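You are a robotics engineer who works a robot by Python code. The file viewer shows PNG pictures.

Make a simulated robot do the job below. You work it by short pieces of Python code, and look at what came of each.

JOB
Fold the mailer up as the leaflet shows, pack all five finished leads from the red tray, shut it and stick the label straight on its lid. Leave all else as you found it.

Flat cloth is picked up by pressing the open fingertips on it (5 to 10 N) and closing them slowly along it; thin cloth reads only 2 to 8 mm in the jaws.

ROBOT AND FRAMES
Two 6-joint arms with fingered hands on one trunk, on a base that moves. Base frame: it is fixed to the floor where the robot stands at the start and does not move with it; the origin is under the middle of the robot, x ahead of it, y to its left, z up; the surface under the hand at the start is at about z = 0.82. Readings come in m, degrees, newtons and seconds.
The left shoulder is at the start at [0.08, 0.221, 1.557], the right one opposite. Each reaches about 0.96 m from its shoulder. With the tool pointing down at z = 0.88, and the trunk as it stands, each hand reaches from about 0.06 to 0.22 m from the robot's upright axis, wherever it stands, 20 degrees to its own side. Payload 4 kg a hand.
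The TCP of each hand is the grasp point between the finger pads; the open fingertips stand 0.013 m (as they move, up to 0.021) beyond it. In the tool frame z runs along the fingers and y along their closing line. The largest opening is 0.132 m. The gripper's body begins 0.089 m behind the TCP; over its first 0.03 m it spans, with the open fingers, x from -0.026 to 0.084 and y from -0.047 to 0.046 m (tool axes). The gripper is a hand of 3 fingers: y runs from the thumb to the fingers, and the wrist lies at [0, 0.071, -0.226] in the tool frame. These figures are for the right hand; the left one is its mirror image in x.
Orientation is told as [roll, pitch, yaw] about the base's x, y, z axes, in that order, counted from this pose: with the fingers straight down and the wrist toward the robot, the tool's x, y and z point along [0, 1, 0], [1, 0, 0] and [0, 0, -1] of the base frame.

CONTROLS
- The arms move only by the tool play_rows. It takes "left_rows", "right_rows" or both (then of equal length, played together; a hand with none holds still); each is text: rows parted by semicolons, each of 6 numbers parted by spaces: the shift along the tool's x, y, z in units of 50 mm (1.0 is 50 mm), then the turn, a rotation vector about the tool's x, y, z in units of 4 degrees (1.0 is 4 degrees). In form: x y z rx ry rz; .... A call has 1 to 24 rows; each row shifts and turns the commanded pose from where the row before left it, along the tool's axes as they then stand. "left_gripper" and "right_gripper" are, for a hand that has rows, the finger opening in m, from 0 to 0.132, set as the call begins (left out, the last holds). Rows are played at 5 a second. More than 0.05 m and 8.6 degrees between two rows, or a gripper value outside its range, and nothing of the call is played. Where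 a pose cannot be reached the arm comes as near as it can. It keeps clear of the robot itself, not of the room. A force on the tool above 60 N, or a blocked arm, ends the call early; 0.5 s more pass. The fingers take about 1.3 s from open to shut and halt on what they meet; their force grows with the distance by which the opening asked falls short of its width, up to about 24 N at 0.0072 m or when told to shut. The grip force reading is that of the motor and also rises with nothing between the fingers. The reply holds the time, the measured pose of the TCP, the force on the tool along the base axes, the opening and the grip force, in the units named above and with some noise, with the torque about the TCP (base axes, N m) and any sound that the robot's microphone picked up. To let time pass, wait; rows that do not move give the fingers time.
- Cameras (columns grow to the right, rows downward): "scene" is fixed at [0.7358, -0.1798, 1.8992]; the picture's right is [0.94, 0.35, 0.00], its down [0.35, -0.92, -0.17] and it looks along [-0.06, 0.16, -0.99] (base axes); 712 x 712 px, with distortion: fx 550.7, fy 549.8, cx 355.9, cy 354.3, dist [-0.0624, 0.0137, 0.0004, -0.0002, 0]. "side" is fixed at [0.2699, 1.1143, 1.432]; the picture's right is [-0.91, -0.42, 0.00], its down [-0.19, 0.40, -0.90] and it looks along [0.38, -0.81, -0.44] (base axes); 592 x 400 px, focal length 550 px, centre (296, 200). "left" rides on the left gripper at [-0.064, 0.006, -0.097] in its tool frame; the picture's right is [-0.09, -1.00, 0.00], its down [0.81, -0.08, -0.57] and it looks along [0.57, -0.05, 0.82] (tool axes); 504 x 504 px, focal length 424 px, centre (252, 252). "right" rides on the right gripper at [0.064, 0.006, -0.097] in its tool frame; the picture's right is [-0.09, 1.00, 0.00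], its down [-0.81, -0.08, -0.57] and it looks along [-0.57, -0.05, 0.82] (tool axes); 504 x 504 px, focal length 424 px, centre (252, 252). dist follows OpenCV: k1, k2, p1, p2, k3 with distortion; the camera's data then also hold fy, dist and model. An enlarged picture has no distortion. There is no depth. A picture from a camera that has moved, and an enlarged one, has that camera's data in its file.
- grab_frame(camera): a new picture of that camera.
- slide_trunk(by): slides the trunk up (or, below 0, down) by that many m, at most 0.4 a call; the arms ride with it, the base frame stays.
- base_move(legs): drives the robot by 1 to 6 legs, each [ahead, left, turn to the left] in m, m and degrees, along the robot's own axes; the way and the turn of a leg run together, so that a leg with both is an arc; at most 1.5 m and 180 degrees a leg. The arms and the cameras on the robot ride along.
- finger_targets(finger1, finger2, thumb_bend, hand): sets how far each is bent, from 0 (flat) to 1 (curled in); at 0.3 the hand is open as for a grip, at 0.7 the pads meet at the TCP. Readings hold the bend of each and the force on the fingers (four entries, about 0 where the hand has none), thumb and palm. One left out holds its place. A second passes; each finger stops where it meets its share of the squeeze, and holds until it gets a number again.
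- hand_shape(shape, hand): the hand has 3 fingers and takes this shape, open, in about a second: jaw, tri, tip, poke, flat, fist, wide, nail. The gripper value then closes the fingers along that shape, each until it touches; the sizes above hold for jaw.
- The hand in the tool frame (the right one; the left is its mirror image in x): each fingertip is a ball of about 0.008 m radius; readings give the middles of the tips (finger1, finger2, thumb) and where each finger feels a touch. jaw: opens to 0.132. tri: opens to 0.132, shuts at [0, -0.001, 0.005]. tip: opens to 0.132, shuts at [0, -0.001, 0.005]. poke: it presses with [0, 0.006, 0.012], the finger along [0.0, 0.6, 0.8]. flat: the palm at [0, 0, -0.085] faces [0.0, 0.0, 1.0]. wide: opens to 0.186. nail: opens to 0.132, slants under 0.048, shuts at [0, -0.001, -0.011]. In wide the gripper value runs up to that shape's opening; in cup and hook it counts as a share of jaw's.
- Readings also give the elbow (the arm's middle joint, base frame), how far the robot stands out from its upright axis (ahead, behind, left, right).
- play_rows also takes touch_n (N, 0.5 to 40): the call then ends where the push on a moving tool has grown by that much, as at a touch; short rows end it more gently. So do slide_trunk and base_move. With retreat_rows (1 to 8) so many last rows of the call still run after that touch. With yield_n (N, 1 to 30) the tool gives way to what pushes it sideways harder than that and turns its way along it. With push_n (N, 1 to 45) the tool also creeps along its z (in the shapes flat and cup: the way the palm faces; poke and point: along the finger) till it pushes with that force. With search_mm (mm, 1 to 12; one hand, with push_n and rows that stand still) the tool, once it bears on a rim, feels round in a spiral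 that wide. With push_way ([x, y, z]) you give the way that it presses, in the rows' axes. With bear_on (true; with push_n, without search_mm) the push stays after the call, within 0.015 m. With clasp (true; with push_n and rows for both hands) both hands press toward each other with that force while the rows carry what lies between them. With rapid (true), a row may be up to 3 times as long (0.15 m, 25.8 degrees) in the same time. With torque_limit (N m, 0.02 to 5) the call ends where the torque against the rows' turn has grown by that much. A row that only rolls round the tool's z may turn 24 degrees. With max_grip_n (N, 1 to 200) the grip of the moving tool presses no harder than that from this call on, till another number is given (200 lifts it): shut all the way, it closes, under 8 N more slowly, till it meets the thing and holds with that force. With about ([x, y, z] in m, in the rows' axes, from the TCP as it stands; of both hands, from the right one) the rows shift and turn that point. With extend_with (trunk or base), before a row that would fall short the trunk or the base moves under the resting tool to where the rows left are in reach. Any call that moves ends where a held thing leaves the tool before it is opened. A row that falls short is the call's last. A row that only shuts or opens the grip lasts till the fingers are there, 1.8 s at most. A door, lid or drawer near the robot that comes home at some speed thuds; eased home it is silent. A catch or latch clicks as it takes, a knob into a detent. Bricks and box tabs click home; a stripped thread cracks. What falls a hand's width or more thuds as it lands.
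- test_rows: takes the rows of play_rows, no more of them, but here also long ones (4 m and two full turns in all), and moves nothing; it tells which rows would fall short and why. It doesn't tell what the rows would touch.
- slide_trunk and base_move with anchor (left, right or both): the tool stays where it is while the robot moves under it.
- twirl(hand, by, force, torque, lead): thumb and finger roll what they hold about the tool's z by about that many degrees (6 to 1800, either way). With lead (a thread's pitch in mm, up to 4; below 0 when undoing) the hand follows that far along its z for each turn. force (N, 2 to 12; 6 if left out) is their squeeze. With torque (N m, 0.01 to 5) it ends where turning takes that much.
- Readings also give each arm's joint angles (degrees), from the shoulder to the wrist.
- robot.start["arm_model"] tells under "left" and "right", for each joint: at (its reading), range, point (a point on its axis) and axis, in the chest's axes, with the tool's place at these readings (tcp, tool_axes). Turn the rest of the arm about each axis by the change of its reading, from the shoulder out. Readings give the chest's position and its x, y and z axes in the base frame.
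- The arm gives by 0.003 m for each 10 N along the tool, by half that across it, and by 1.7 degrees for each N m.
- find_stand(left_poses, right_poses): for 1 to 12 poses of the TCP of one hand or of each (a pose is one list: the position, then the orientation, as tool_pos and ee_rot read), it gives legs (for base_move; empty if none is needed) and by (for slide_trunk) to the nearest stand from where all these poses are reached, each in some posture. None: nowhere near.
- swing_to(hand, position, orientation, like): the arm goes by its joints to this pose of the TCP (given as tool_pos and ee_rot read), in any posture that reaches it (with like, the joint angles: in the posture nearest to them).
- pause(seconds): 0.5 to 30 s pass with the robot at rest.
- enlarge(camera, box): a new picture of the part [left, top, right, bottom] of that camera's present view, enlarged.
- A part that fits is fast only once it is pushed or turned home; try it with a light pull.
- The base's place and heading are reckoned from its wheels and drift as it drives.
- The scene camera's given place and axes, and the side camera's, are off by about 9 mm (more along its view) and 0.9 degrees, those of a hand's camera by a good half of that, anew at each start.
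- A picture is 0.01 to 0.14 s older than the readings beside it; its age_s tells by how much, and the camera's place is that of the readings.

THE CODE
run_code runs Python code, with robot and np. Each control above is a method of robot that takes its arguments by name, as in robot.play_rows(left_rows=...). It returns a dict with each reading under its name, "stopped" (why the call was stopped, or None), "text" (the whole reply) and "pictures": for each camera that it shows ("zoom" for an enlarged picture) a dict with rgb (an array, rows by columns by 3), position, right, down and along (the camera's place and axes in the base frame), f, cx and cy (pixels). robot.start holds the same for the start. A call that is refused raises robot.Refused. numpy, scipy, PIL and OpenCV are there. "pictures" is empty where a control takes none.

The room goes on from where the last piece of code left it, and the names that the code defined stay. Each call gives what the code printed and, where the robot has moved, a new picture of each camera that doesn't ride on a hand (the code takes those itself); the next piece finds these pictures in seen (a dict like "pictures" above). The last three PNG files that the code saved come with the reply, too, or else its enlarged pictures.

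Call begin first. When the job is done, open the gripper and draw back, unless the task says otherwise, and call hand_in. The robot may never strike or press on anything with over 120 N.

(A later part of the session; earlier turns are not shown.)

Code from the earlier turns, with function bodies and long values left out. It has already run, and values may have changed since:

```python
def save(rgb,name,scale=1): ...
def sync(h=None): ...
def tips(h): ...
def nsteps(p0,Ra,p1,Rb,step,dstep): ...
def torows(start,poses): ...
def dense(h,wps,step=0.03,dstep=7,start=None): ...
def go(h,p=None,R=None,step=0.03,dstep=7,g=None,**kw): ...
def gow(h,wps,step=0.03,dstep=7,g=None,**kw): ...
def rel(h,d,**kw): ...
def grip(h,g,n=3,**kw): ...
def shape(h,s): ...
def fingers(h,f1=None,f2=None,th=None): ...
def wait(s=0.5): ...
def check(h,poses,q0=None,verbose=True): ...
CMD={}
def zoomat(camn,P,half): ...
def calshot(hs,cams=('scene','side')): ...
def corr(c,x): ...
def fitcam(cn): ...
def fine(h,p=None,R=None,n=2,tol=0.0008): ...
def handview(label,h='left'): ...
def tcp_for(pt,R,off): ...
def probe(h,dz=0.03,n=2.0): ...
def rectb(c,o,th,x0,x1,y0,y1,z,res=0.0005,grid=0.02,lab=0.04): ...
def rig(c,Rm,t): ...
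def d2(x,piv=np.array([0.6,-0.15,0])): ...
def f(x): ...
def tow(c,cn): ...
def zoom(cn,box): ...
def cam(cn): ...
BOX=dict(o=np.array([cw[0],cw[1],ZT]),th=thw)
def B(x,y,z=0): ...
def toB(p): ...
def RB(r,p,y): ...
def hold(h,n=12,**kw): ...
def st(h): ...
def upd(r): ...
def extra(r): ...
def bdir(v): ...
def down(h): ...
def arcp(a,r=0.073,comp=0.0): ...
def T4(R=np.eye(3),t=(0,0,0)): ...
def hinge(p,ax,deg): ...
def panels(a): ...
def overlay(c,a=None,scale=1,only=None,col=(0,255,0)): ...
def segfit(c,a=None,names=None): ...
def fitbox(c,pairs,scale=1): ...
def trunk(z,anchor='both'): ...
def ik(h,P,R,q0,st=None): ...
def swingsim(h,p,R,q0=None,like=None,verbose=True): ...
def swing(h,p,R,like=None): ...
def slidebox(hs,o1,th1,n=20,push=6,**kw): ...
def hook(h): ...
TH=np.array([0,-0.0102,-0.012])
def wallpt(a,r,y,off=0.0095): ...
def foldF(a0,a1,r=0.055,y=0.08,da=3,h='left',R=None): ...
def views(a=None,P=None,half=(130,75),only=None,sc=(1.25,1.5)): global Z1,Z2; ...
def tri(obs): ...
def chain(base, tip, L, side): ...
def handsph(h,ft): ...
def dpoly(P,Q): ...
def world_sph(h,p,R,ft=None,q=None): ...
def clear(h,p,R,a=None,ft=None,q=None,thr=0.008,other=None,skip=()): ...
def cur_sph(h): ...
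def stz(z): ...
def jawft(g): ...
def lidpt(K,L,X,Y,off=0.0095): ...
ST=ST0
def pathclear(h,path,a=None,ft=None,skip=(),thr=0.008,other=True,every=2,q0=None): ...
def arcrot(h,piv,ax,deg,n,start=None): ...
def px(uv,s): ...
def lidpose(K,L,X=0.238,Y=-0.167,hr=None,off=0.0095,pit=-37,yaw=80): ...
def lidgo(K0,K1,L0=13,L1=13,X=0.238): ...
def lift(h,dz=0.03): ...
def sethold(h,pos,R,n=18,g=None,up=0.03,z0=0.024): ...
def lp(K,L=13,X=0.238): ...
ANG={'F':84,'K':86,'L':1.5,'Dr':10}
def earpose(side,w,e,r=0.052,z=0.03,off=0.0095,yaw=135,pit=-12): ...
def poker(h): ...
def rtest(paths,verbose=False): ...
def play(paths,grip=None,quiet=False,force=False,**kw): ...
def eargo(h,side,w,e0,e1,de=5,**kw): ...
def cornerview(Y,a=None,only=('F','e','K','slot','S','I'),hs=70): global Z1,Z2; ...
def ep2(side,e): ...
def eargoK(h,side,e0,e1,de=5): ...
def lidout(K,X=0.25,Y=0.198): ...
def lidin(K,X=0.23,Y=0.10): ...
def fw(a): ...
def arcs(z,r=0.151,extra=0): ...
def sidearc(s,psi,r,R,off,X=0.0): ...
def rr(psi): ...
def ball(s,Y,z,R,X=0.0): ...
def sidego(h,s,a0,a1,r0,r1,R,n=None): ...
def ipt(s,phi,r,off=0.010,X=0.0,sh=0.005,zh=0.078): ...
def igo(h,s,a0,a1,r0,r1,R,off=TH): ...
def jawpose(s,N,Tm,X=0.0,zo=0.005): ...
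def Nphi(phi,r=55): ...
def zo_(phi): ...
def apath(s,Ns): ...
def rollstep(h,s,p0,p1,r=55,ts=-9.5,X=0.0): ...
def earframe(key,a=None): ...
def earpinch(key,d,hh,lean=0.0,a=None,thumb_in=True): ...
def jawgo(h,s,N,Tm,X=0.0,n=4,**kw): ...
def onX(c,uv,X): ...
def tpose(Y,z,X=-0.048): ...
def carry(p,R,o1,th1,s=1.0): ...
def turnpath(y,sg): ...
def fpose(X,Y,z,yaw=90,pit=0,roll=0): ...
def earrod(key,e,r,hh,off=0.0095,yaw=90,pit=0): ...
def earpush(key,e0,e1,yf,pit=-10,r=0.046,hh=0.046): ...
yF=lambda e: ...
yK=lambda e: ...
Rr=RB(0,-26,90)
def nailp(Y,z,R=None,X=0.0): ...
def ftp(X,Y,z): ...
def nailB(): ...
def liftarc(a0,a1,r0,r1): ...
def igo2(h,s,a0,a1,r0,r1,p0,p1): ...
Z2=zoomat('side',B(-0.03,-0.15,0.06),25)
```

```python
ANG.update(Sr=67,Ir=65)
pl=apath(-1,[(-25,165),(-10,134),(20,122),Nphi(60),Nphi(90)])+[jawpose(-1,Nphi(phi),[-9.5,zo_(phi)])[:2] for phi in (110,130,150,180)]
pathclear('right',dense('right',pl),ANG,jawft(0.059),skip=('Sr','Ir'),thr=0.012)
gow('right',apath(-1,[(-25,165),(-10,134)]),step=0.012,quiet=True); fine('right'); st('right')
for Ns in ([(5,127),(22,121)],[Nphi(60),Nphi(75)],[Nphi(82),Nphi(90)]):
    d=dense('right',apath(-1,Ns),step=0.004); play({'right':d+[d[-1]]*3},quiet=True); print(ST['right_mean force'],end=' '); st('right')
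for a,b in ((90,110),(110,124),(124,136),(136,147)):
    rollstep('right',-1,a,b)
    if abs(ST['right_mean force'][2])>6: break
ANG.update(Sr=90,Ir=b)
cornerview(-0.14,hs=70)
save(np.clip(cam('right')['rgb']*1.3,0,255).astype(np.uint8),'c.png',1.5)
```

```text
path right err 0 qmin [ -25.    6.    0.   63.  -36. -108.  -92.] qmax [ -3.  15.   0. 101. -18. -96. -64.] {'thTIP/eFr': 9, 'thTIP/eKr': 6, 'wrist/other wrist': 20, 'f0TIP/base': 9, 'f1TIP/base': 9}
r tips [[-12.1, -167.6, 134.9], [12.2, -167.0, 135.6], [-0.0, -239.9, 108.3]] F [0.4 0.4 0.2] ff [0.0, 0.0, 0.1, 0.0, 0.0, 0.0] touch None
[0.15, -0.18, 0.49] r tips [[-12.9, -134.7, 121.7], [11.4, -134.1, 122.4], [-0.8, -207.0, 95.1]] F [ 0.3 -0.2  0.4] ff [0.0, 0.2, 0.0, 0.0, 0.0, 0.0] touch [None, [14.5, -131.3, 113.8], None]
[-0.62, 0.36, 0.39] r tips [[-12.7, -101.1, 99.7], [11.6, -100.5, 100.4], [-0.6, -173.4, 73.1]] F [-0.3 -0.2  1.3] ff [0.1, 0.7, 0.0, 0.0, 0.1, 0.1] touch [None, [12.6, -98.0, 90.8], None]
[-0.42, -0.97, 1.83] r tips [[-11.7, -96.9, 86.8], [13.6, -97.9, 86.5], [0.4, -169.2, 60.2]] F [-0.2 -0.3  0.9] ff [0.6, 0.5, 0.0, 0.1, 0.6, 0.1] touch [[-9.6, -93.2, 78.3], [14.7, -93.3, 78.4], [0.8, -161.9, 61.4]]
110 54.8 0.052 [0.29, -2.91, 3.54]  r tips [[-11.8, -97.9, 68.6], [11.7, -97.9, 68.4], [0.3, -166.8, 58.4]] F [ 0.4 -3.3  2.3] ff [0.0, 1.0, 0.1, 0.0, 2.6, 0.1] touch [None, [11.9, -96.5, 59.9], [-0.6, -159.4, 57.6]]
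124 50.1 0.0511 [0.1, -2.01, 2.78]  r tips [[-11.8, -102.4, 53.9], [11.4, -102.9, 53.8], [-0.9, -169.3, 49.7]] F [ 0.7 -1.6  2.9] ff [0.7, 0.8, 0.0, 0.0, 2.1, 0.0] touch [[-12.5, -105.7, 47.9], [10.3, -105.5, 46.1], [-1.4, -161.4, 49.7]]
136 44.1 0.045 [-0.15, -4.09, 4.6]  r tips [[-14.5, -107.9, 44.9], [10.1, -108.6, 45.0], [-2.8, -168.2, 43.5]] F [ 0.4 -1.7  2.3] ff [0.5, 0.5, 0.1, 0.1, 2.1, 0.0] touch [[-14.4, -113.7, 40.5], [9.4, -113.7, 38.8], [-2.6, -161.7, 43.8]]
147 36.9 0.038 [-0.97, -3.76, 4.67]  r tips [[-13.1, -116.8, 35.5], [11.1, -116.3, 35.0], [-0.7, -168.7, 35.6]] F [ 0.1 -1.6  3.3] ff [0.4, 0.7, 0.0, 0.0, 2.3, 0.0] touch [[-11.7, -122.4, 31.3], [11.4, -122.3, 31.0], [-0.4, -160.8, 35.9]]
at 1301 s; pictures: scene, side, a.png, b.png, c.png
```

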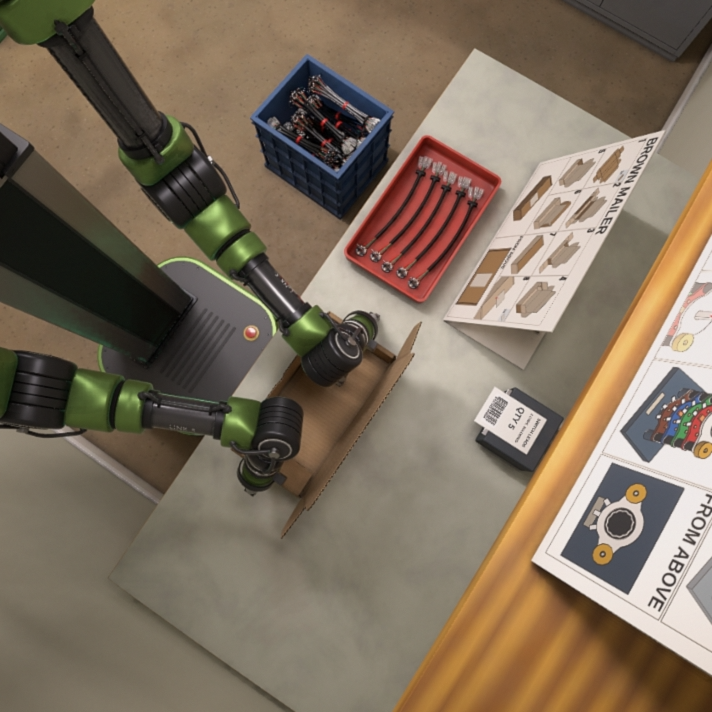

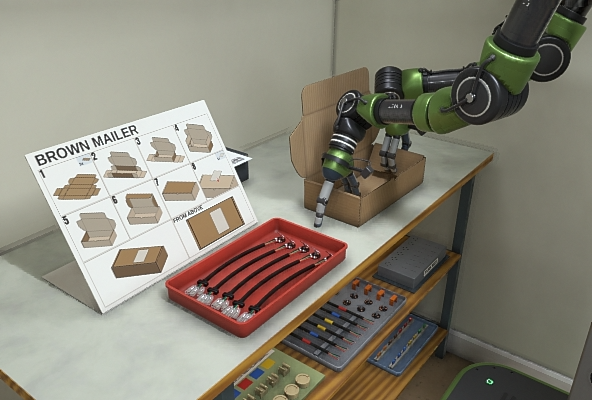

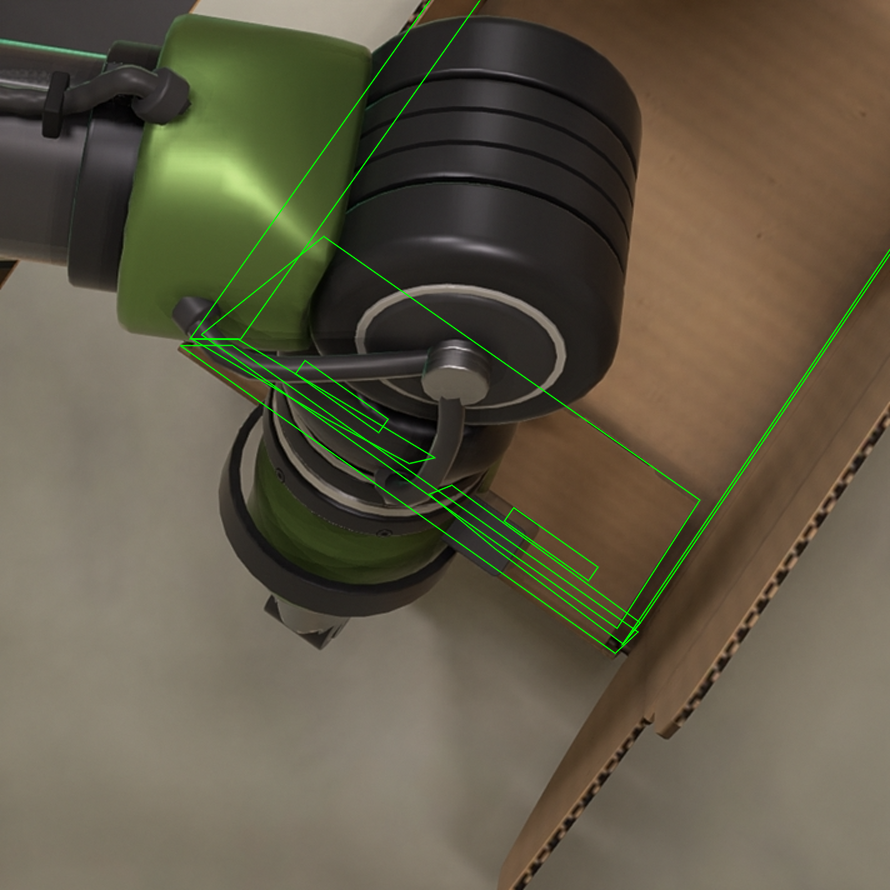

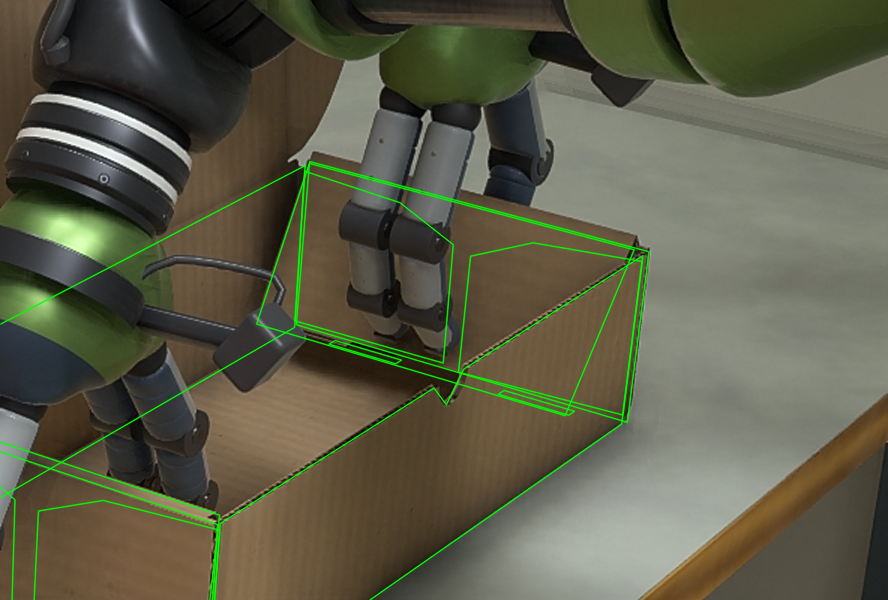

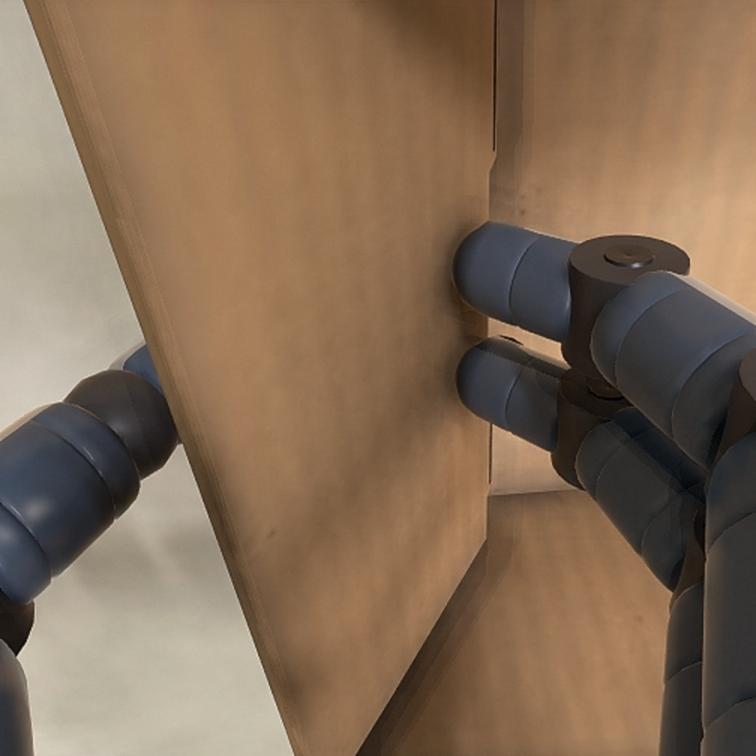

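```python
BOX['o']=B(0,-0.001,0)
for a,b in ((147,156),(156,164),(164,171),(171,179)):
    rollstep('right',-1,a,b,ts=-10)
r=grip('right',0.0,5,max_grip_n=14); print(extra(r), ST['right_finger_gap']); st('right')
jawgo('right',-1,[19,23],[-13,23])
jawgo('right',-1,[26,23],[-16,23])
ANG.update(Sr=90,Ir=178)
cornerview(-0.14,hs=70)
save(np.clip(cam('right')['rgb']*1.3,0,255).astype(np.uint8),'c.png',1.5)
```

```text
156 30.5 0.0306 [0.04, -3.96, 4.11]  r tips [[-12.7, -124.0, 29.9], [10.7, -124.6, 30.0], [-0.9, -169.4, 31.7]] F [-0.  -1.1  2.1] ff [0.6, 0.8, 0.0, 0.1, 2.0, 0.1] touch [[-13.4, -129.7, 27.3], [10.4, -130.8, 27.4], [-1.1, -162.3, 31.6]]
164 23.8 0.0251 [-0.83, -5.24, 4.29]  r tips [[-12.5, -127.9, 26.2], [11.2, -129.2, 25.6], [-0.5, -168.6, 28.1]] F [-0.8 -1.7  3.5] ff [0.5, 0.6, 0.1, 0.0, 3.2, 0.0] touch [[-11.7, -135.0, 23.4], [11.8, -135.0, 24.7], [-0.3, -159.9, 28.0]]
171 17.5 0.0193 [-0.54, -5.21, 1.76]  r tips [[-13.0, -138.7, 25.0], [10.7, -138.4, 25.0], [-1.5, -167.4, 27.6]] F [-1.2 -4.2  2.9] ff [1.8, 1.8, 0.0, 0.0, 8.6, 0.1] touch [[-12.5, -143.9, 24.2], [11.4, -144.1, 24.3], [-1.3, -160.7, 27.2]]
179 10.0 0.0157 [-1.39, -2.85, 4.51]  r tips [[-11.6, -142.9, 22.4], [13.0, -142.8, 23.0], [0.5, -167.1, 26.4]] F [-1.8 -2.6  4.3] ff [5.0, 4.3, 0.1, 0.0, 11.8, 0.1] touch [[-11.5, -149.3, 22.2], [12.5, -149.3, 22.7], [0.8, -160.6, 26.0]]
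 0.0157
r tips [[-11.6, -142.9, 22.4], [13.0, -142.8, 23.0], [0.5, -167.1, 26.4]] F [-1.7 -2.2  3.7] ff [4.4, 4.2, 0.0, 0.0, 10.9, 0.0] touch [[-11.7, -148.7, 22.9], [12.1, -148.8, 23.1], [0.5, -160.5, 25.9]]
[19, 23] [-13, 23] 15.0 0.0156 [-0.63, 0.26, 2.06]  r tips [[-12.9, -141.7, 24.5], [11.1, -141.7, 24.2], [-0.6, -167.7, 26.2]] F [-0.9 -1.   1.6] ff [1.7, 1.8, 0.0, 0.0, 3.7, 0.0] touch [[-13.1, -149.0, 23.3], [10.7, -148.5, 23.9], [-1.0, -159.9, 27.2]]
[26, 23] [-16, 23] 25.0 0.0251 [0.06, 0.52, 0.14]  r tips [[-12.7, -133.5, 22.6], [10.8, -133.3, 22.1], [-0.7, -172.0, 25.2]] F [0.1 0.6 0.9] ff [0.4, 0.6, 0.0, 0.0, 0.0, 0.0] touch [[-12.3, -140.8, 21.2], [11.1, -140.5, 21.5], None]
at 1312 s; pictures: scene, side, a.png, b.png, c.png
```

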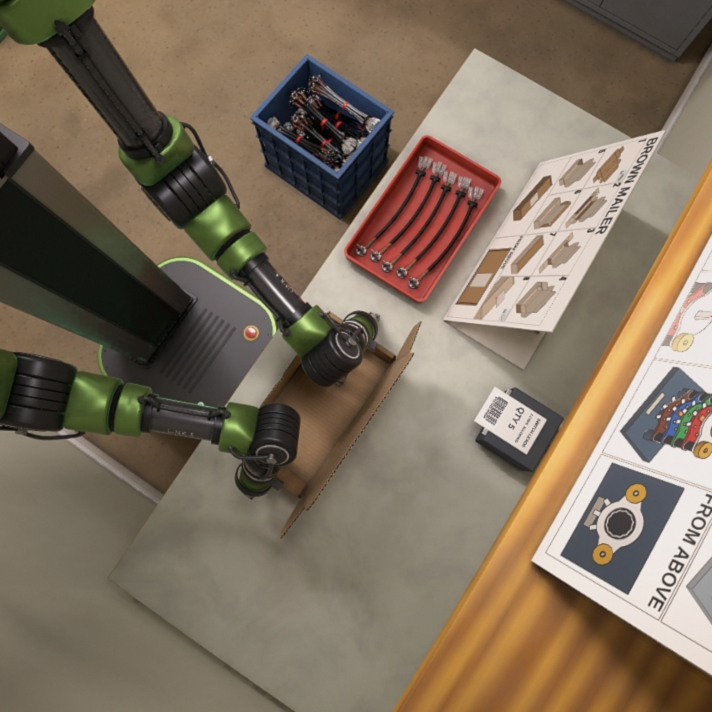

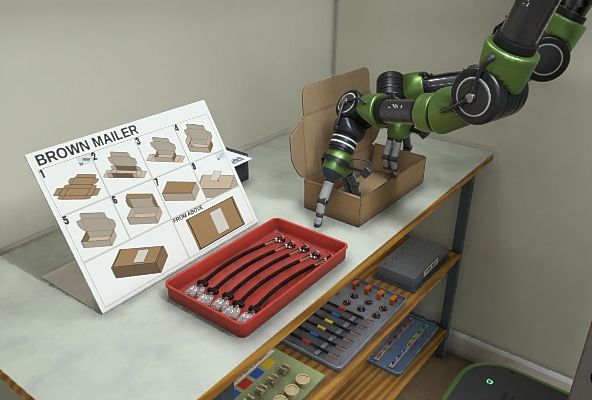

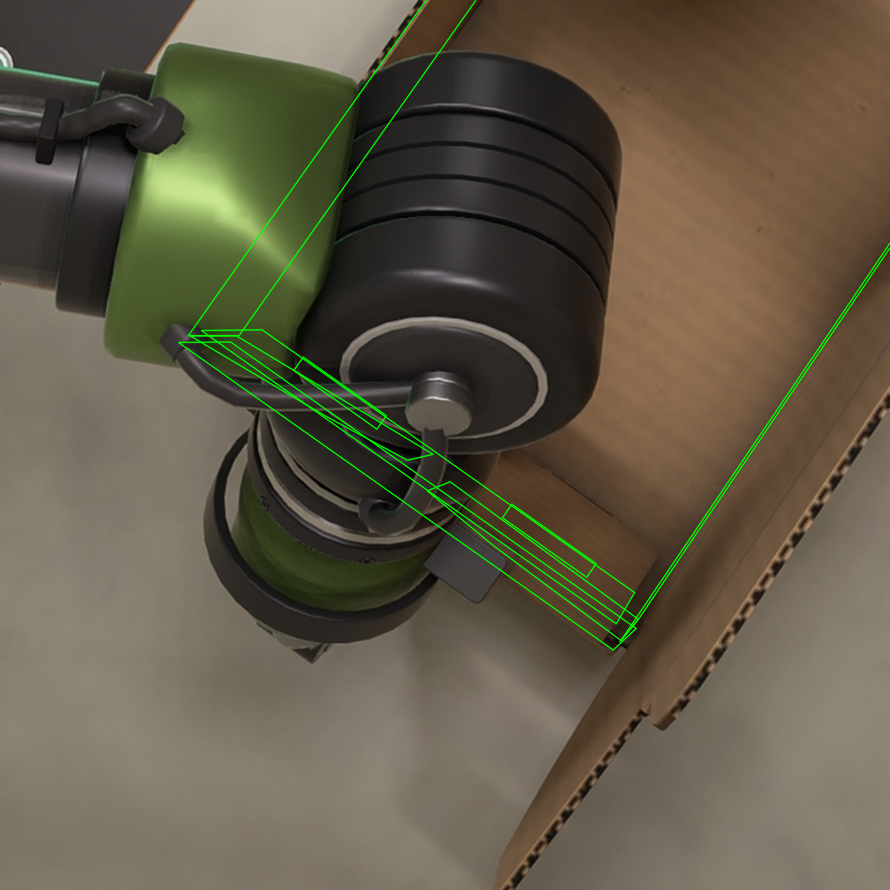

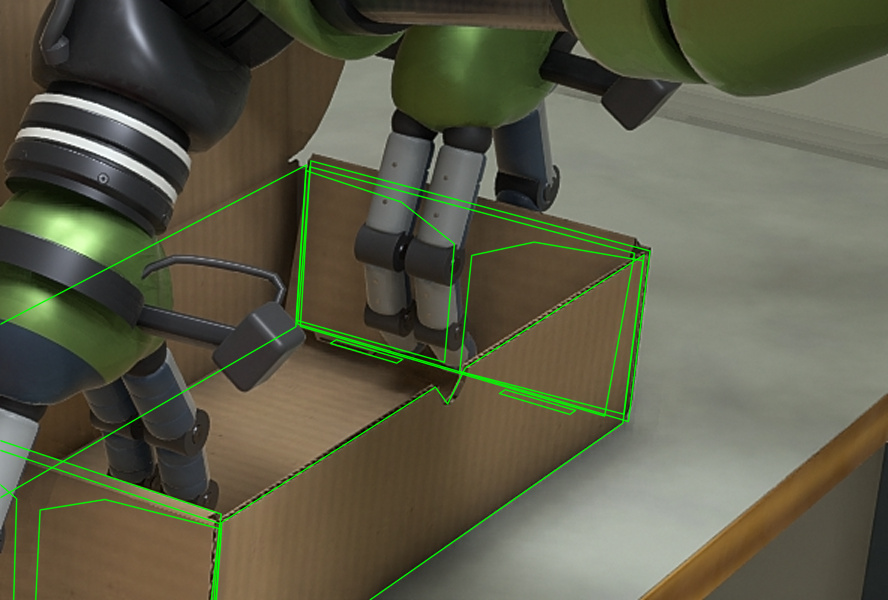

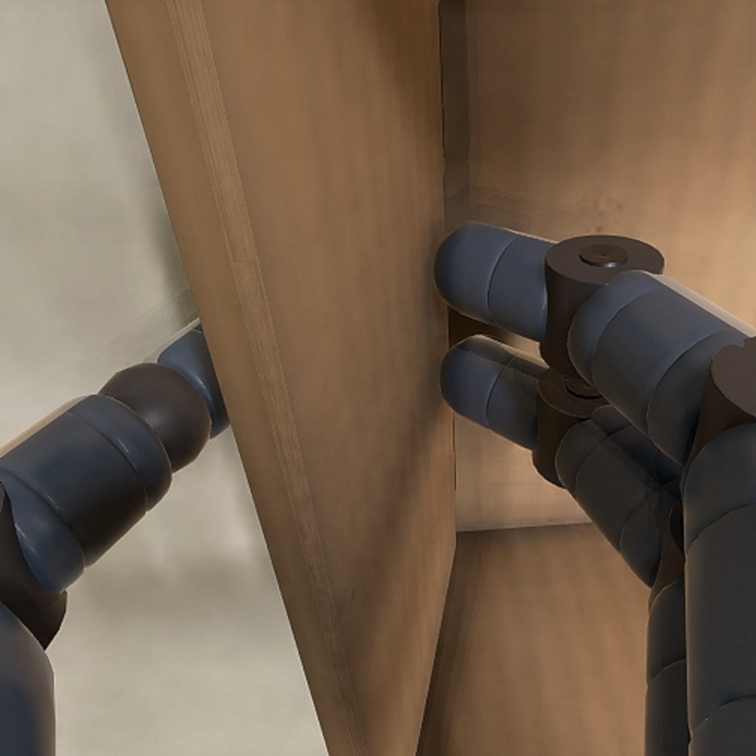

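```python
jawgo('right',-1,[15,22],[-10,22],max_grip_n=200)
r=grip('right',0.0,5); print(extra(r), ST['right_finger_gap']); st('right')
save(np.clip(cam('right')['rgb']*1.3,0,255).astype(np.uint8),'c.png',1.5)
jawgo('right',-1,[19,22],[-13,22])
jawgo('right',-1,[26,22],[-16,22])
Z2=zoomat('side',B(-0.04,-0.15,0.06),22); save(Z2['rgb'],'b.png',1.5)
```

```text
[15, 22] [-10, 22] 8.0 0.0151 [0.71, -1.92, -0.15]  r tips [[-14.0, -145.3, 21.7], [11.4, -144.7, 21.3], [-1.4, -166.1, 24.2]] F [ 0.6 -3.7  0.4] ff [6.0, 7.5, 0.0, 0.0, 16.9, 0.1] touch [[-13.8, -151.3, 22.6], [10.6, -150.2, 20.6], [-1.1, -160.3, 23.9]]
 0.0135
r tips [[-14.1, -145.3, 21.9], [11.3, -144.7, 21.5], [-1.5, -166.1, 24.4]] F [ 0.5 -4.3  0.1] ff [6.4, 7.8, 0.0, 0.0, 17.7, 0.0] touch [[-13.7, -151.2, 21.3], [10.5, -151.0, 21.0], [-2.4, -160.2, 23.8]]
[19, 22] [-13, 22] 15.0 0.0166 [-0.42, -2.42, -0.93]  r tips [[-13.4, -142.3, 23.5], [10.7, -142.4, 21.5], [-1.0, -166.5, 25.6]] F [-0.9 -3.2 -0.1] ff [0.9, 1.0, 0.1, 0.1, 5.6, 0.0] touch [[-13.9, -148.3, 22.6], [10.9, -149.3, 22.7], [-1.5, -159.7, 24.1]]
[26, 22] [-16, 22] 25.0 0.0231 [0.13, -1.51, -0.04]  r tips [[-12.4, -133.9, 21.5], [10.8, -134.7, 21.9], [-1.6, -169.0, 24.0]] F [ 0.2 -0.6 -1. ] ff [0.7, 0.4, 0.0, 0.0, 2.2, 0.0] touch [[-13.8, -140.8, 20.6], [11.1, -142.6, 21.9], [-1.8, -161.0, 24.4]]
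at 1318 s; pictures: scene, side, c.png, b.png
```

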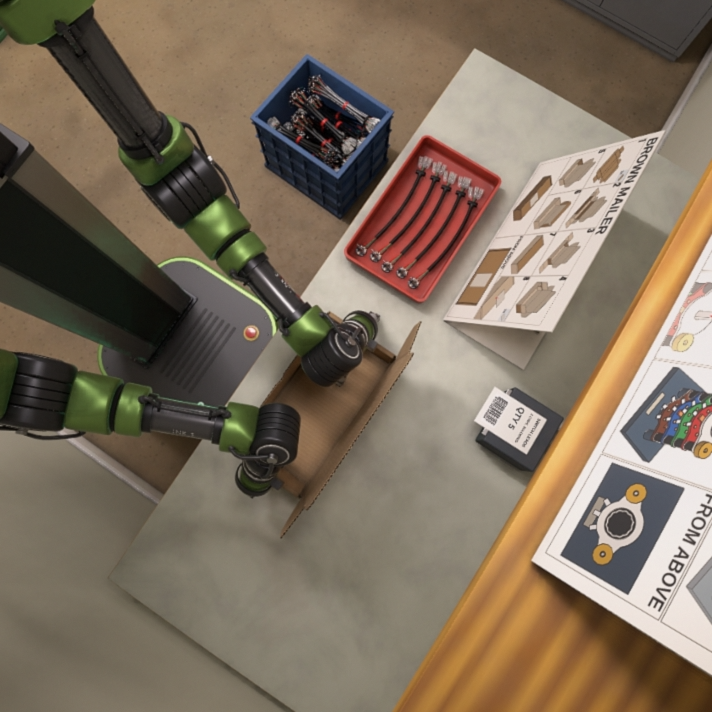

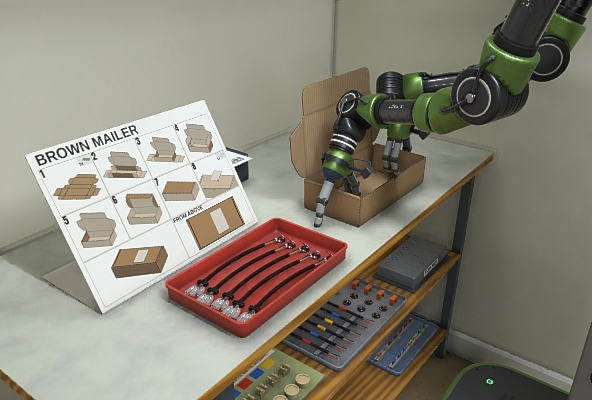

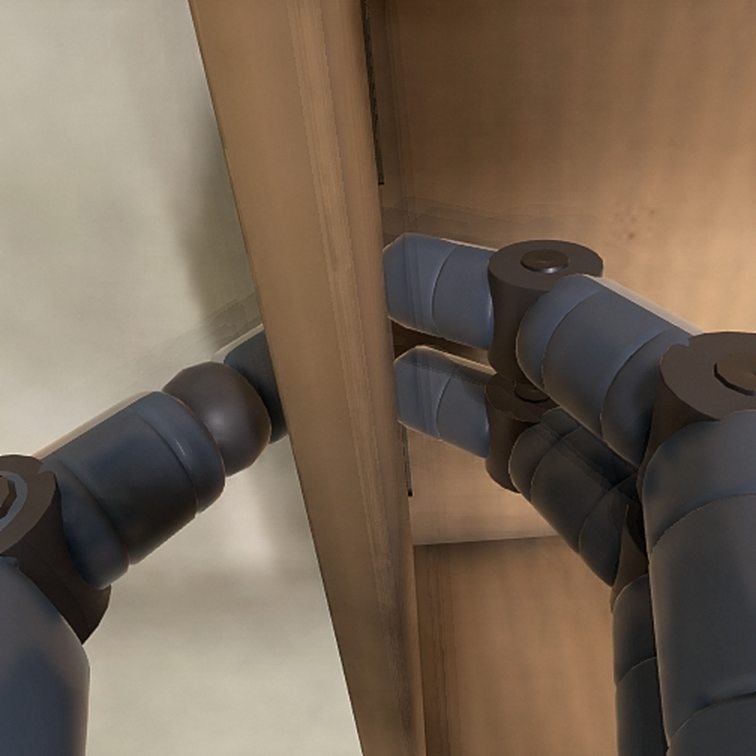

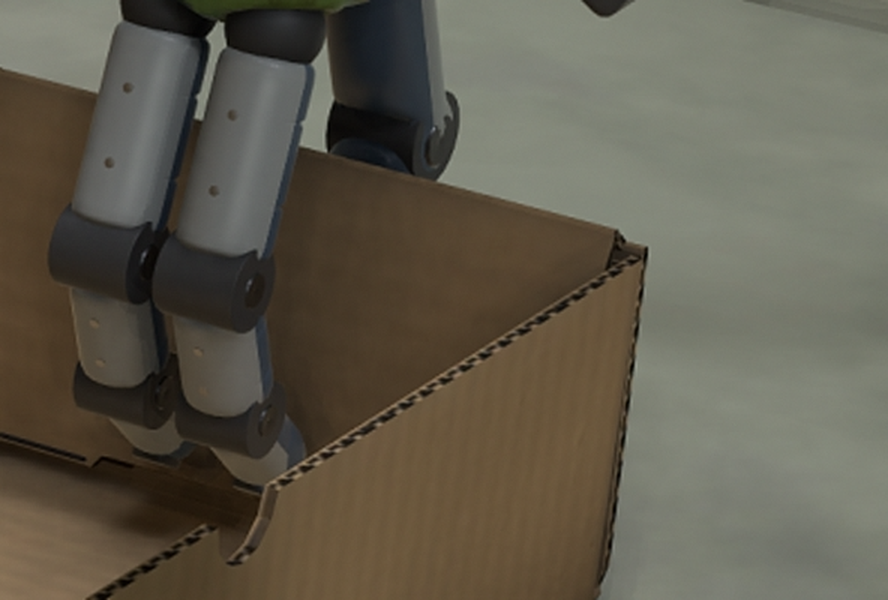

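```python
jawgo('right',-1,[45,27],[-12,27])
jawgo('right',-1,[60,50],[-12,50])
jawgo('right',-1,[60,105],[-12,100])
Rr=RB(0,-30,90); pwr=(Rr.T@np.array([0,0,-1.0])).round(3).tolist()
go('right',*ball(-1,0.20,0.18,Rr),quiet=True)
shape('right','nail'); grip('right',0.003,8,quiet=True); wait(0.5); print(ST['right_fingertips'])
go('right',*ball(-1,0.112,0.105,Rr),quiet=True); fine('right'); st('right')
ANG.update(Sr=89,Ir=140)
cornerview(-0.14,hs=70)
```

```text
[45, 27] [-12, 27] 40.0 0.042 [-0.18, 0.58, 0.25]  r tips [[-12.0, -113.3, 26.3], [11.4, -112.4, 26.7], [-0.9, -169.6, 27.5]] F [0.1 0.9 0.5] ff [0.4, 0.2, 0.0, 0.0, 0.5, 0.0] touch [[-12.0, -119.0, 23.2], None, [0.3, -161.2, 28.5]]
[60, 50] [-12, 50] 55.0 0.0547 [0.01, -1.14, -0.35]  r tips [[-12.1, -100.7, 50.8], [13.1, -100.4, 50.1], [-0.5, -173.6, 51.8]] F [ 0.5 -1.5 -0.8] ff [0.1, 0.0, 0.0, 0.1, 1.2, 0.0] touch [None, None, [-0.8, -164.8, 51.2]]
[60, 105] [-12, 100] 55.2 0.0545 [-0.26, -0.3, 0.01]  r tips [[-12.4, -98.2, 107.1], [12.8, -97.8, 106.5], [-0.9, -170.9, 102.9]] F [-0.1  0.2 -0.2] ff [0.0, 0.0, 0.1, 0.0, 0.0, 0.0] touch None
[[0.0117, 0.0102, -0.0101], [-0.0121, 0.0098, -0.0112], [-0.0004, -0.0108, -0.0113]]
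r tips [[-11.8, -93.2, 113.2], [12.0, -94.1, 113.9], [0.2, -112.0, 103.6]] F [-0.5  0.5  0.1] ff [0.0, 0.0, 0.0, 0.0, 0.1, 0.0] touch None
at 1336 s; pictures: scene, side, a.png, b.png
```

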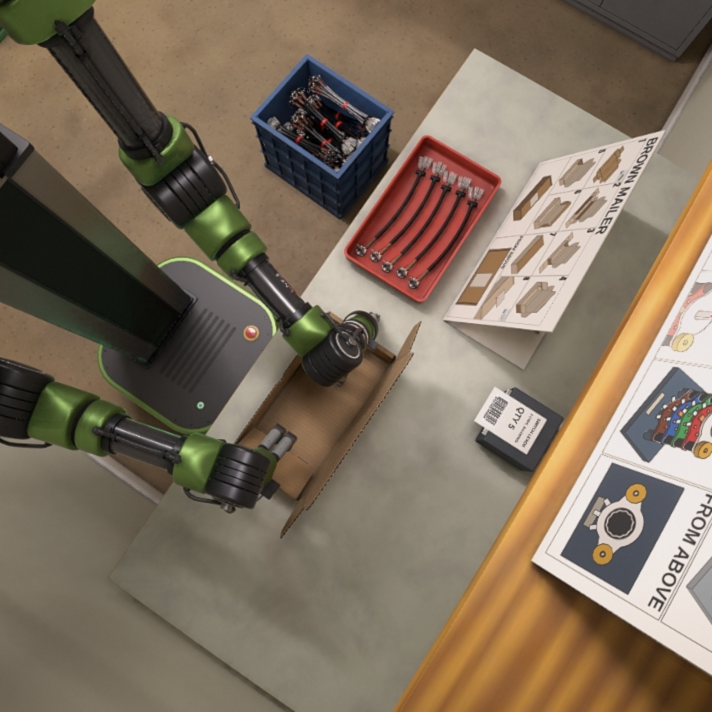

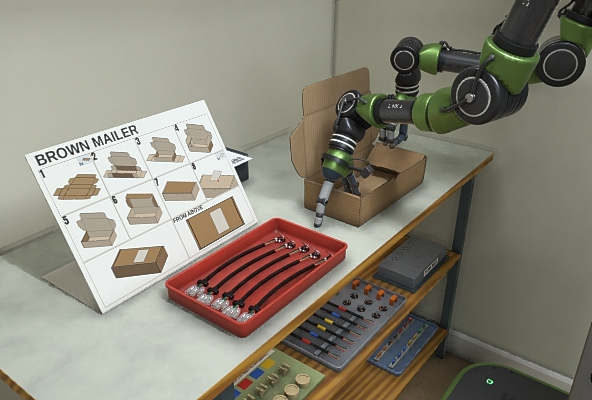

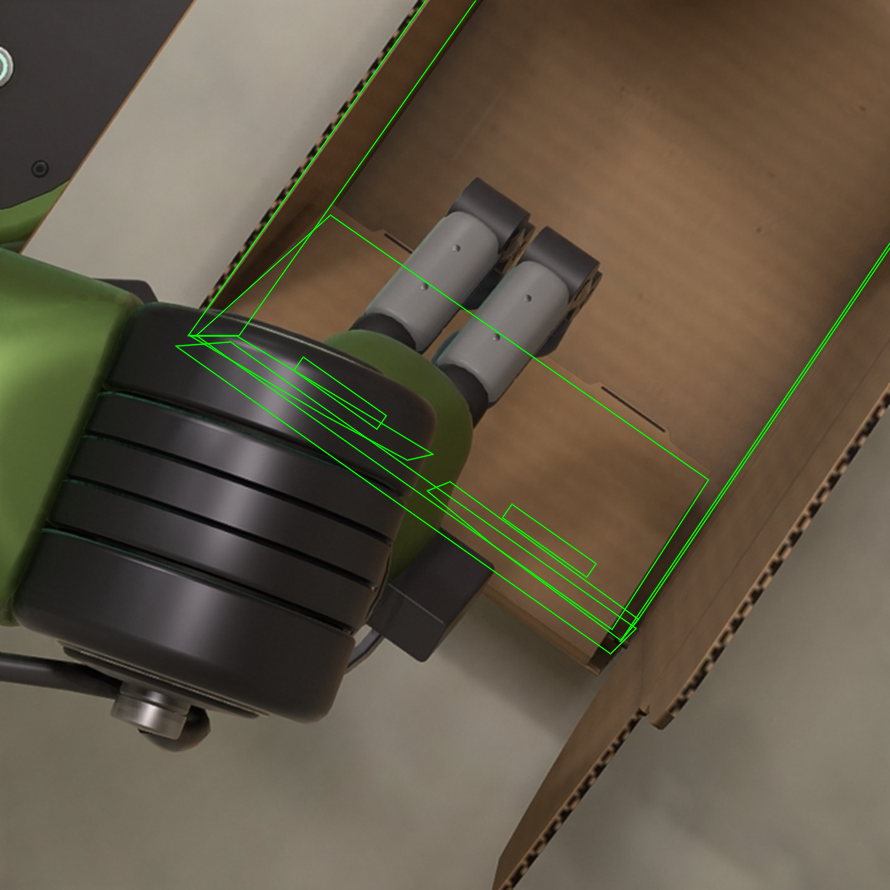

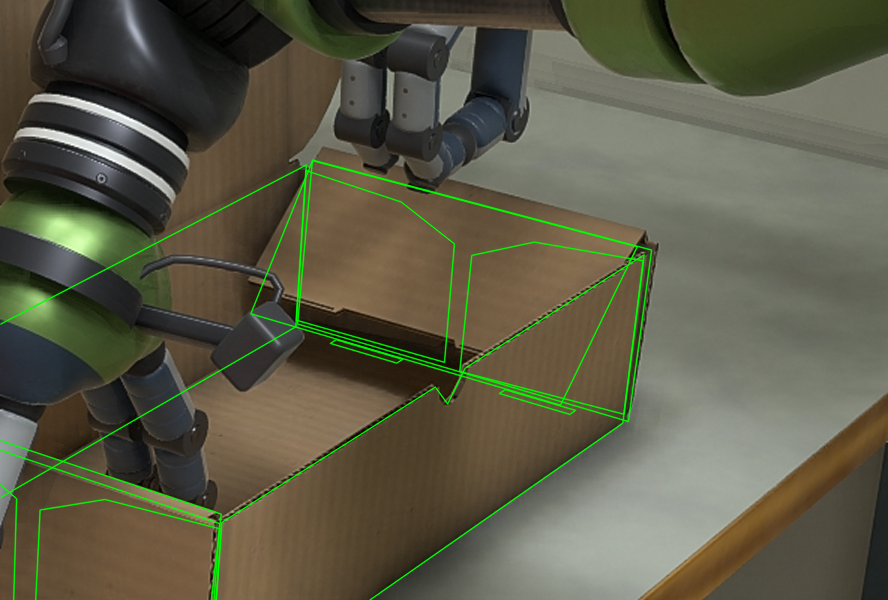

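```python
go('right',*ball(-1,0.119,0.097,Rr),quiet=True); fine('right')
rel('right',[0,0,-0.018],step=0.002,touch_n=2.5,quiet=True); sync('right'); st('right')
r=play({'right':[CMD['right']]*5},push_n=9,push_way=pwr,quiet=True); sync('right'); st('right')
p,R=CMD['right']; pl=[(p+bdir([0,0.010*k/5,0]),R) for k in range(1,6)]
r=play({'right':pl+[pl[-1]]*3},push_n=12,push_way=pwr,quiet=True); print(extra(r),ST['right_mean force']); st('right'); sync('right')
for n in (24,37):
    r=play({'right':[CMD['right']]*7},push_n=n,push_way=pwr,quiet=True); print(n,extra(r),ST['right_mean force']); st('right'); sync('right')
ANG.update(Sr=90,Ir=165)
cornerview(-0.14,hs=70)
lift('right',0.03)
```

```text
r tips [[-12.5, -100.2, 93.6], [11.3, -100.9, 94.4], [-0.1, -118.6, 85.2]] F [-0.8 -0.3 -0.4] ff [0.0, 0.0, 0.0, 0.0, 0.7, 0.0] touch [None, None, [-1.3, -161.8, 79.5]]
r tips [[-13.4, -101.5, 91.3], [10.4, -102.2, 92.2], [-1.9, -119.5, 83.0]] F [0.3 0.3 9.1] ff [0.1, 0.0, 0.0, 0.0, 9.9, 0.1] touch [None, None, [-1.3, -162.1, 79.4]]
 [-0.41, -0.17, 11.39]
r tips [[-12.0, -92.8, 91.3], [11.8, -93.6, 92.2], [-0.5, -111.7, 82.7]] F [-0.3  0.4 11.9] ff [0.0, 0.1, 0.0, 0.0, 12.1, 0.0] touch [None, None, [-0.3, -156.7, 80.3]]
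24  [-2.26, 1.69, 19.81]
r tips [[-13.3, -89.9, 87.7], [10.5, -90.7, 88.7], [-1.9, -108.9, 79.4]] F [-2.5  3.8 22.5] ff [0.0, 0.0, 0.0, 0.1, 22.3, 0.1] touch [None, None, [-1.0, -154.3, 78.4]]
37  [-3.95, 5.1, 33.38]
r tips [[-12.7, -90.0, 85.2], [11.1, -90.9, 86.4], [-1.4, -109.3, 77.5]] F [-4.1  5.4 37.6] ff [0.0, 0.1, 0.1, 0.0, 38.0, 0.1] touch [None, None, [-1.5, -153.8, 77.5]]
at 1352 s; pictures: scene, side, a.png, b.png
```

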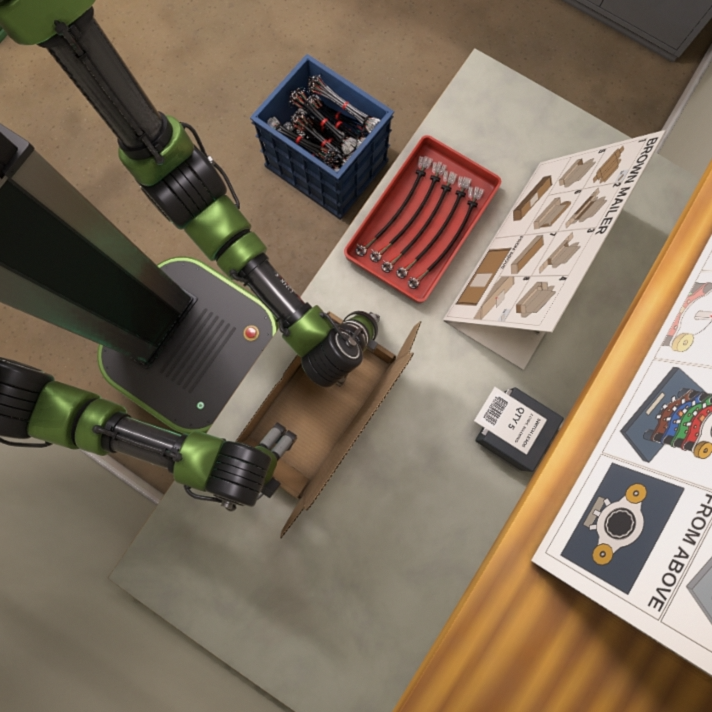

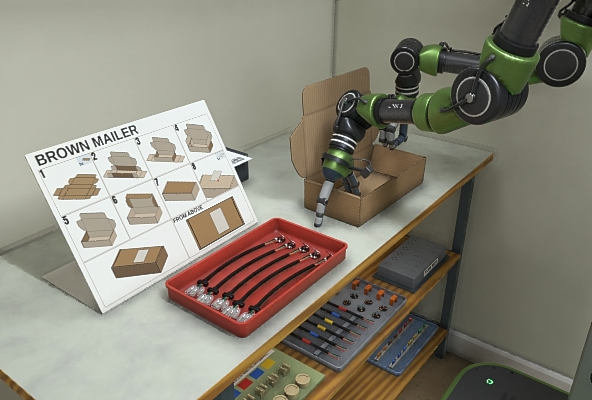

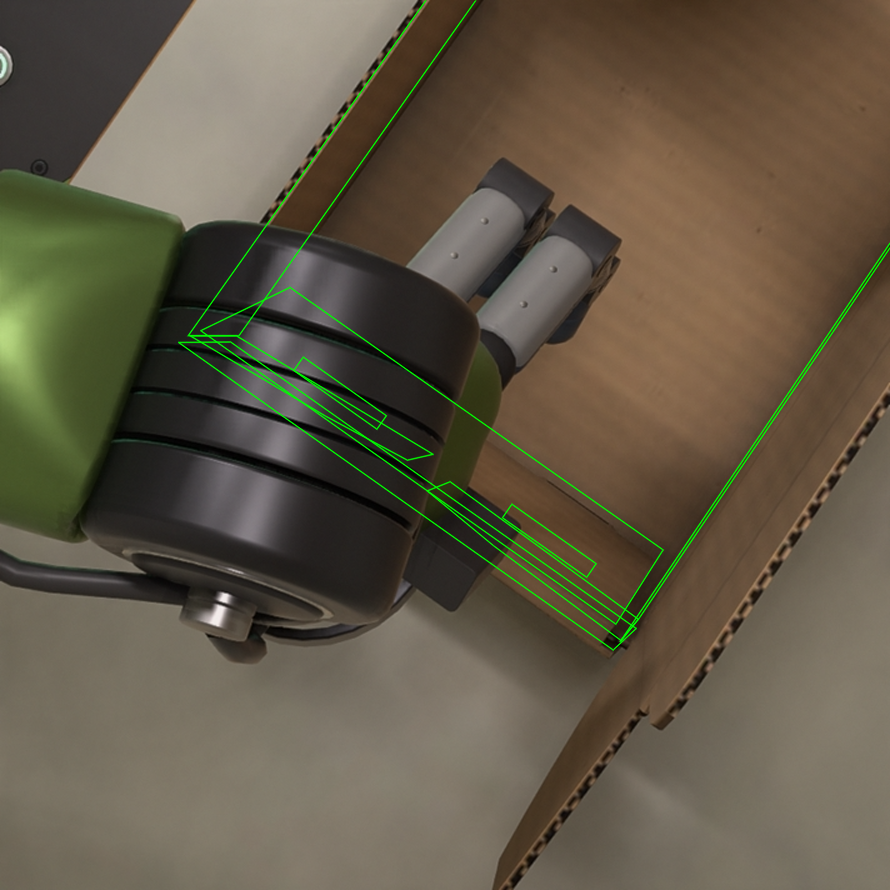

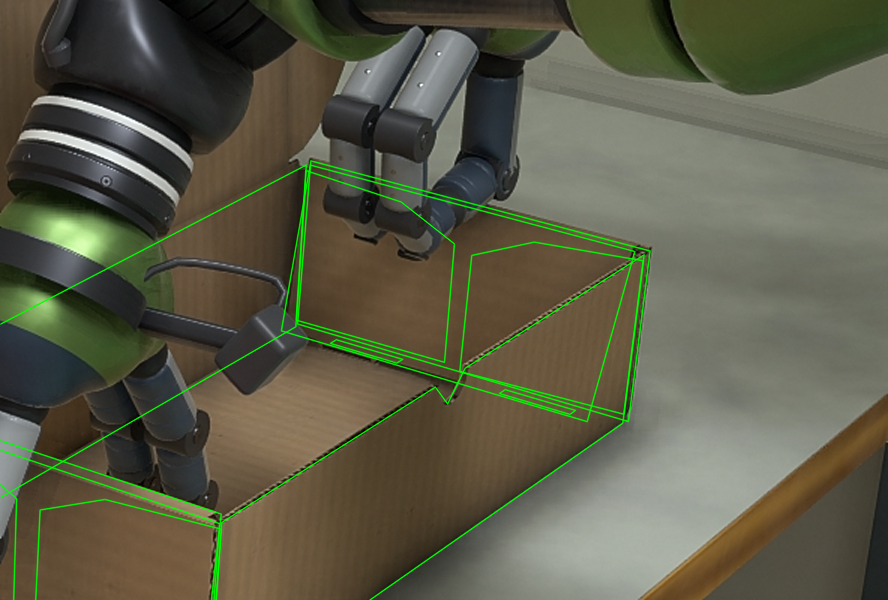

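```python
go('right',*ball(-1,0.20,0.18,Rr),quiet=True)
shape('right','jaw'); grip('right',0.06,4,quiet=True)
ANG.update(Sr=89,Ir=152)
Z1=zoomat('scene',B(0,-0.14,0.04),60); save(overlay(Z1,ANG,1.25,('S','I','slot')),'a.png')
p1,R1,g,t=jawpose(-1,[60,112],[-17,104]); p2,R2,g,t=jawpose(-1,[60,30],[-17,28])
gow('right',[(p1,R1)],quiet=True); fine('right'); go('right',p2,R2,step=0.01,touch_n=3,quiet=True); fine('right',p2,R2); st('right')
jawgo('right',-1,[45,27],[-13,27])
jawgo('right',-1,[37,26],[-12,26])
jawgo('right',-1,[29,25],[-11,25])
jawgo('right',-1,[22,24],[-10.5,24])
jawgo('right',-1,[14,23],[-10,23])
r=grip('right',0.0,4); print(extra(r), ST['right_finger_gap']); st('right')
jawgo('right',-1,[19,23],[-13,23])
jawgo('right',-1,[27,23],[-17,23])
save(np.clip(cam('right')['rgb']*1.3,0,255).astype(np.uint8),'c.png',1.5)
```

```text
r tips [[-12.5, -97.2, 28.5], [11.3, -97.5, 27.6], [-0.7, -175.1, 27.5]] F [-0.   0.2 -1.2] ff [0.0, 0.1, 0.0, 0.0, 0.0, 0.0] touch None
[45, 27] [-13, 27] 41.0 0.0421 [0.24, -0.75, -0.14]  r tips [[-12.8, -112.5, 25.8], [11.3, -112.4, 25.5], [-1.3, -170.4, 26.8]] F [-0.2 -0.9 -0.5] ff [0.1, 0.1, 0.1, 0.0, 0.1, 0.1] touch None
[37, 26] [-12, 26] 32.0 0.0317 [0.13, -2.81, -0.81]  r tips [[-11.5, -120.0, 26.2], [13.2, -120.6, 26.6], [0.1, -171.9, 26.7]] F [-0.4  0.4  0.6] ff [0.0, 0.1, 0.0, 0.1, 0.0, 0.0] touch None
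[29, 25] [-11, 25] 23.0 0.0232 [-0.09, -6.46, 0.32] stopped in row 4 (right hand): the held thing left the tool; the commanded pose is now the measured one r tips [[-12.6, -130.7, 25.4], [11.6, -130.2, 25.1], [-0.1, -171.8, 25.1]] F [0.5 0.  0. ] ff [0.0, 0.0, 0.1, 0.1, 0.0, 0.1] touch None
[22, 24] [-10.5, 24] 15.5 0.0155 [0.49, -5.64, -0.02]  r tips [[-13.2, -141.1, 23.6], [11.0, -140.9, 23.3], [-0.9, -167.7, 24.3]] F [-0.1 -2.6  0.7] ff [0.0, 0.0, 0.0, 0.1, 3.0, 0.0] touch [None, None, [-0.8, -161.1, 23.5]]
[14, 23] [-10, 23] 7.0 0.0142 [-0.06, -2.06, -0.17]  r tips [[-12.2, -145.7, 25.1], [12.0, -145.6, 24.4], [-0.2, -166.7, 26.9]] F [ 0.1 -2.1 -0.7] ff [8.2, 8.1, 0.0, 0.1, 18.2, 0.0] touch [[-12.2, -151.4, 24.8], [11.1, -151.4, 24.2], [0.5, -160.6, 26.4]]
 0.0142
r tips [[-12.1, -145.7, 25.1], [12.1, -145.6, 24.4], [-0.1, -166.7, 26.9]] F [-0.7 -2.5  0.2] ff [8.1, 8.1, 0.0, 0.0, 18.4, 0.0] touch [[-11.9, -151.4, 24.1], [12.2, -151.0, 24.6], [-0.3, -160.4, 26.5]]
[19, 23] [-13, 23] 15.0 0.0152 [-1.01, -2.38, -0.14]  r tips [[-12.1, -144.4, 24.2], [12.5, -145.1, 22.7], [-0.9, -168.0, 24.9]] F [-1.2 -1.9 -0.6] ff [0.5, 0.4, 0.0, 0.0, 3.4, 0.0] touch [[-12.1, -152.0, 23.2], [11.2, -151.2, 22.1], [-0.1, -160.4, 24.2]]
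[27, 23] [-17, 23] 27.0 0.0281 [-0.29, -0.25, 0.21]  r tips [[-12.4, -131.1, 22.3], [11.5, -130.0, 22.7], [-0.4, -174.7, 24.2]] F [-0.5 -0.3  0. ] ff [0.0, 0.1, 0.0, 0.0, 0.0, 0.0] touch None
at 1377 s; pictures: scene, side, a.png, c.png
```

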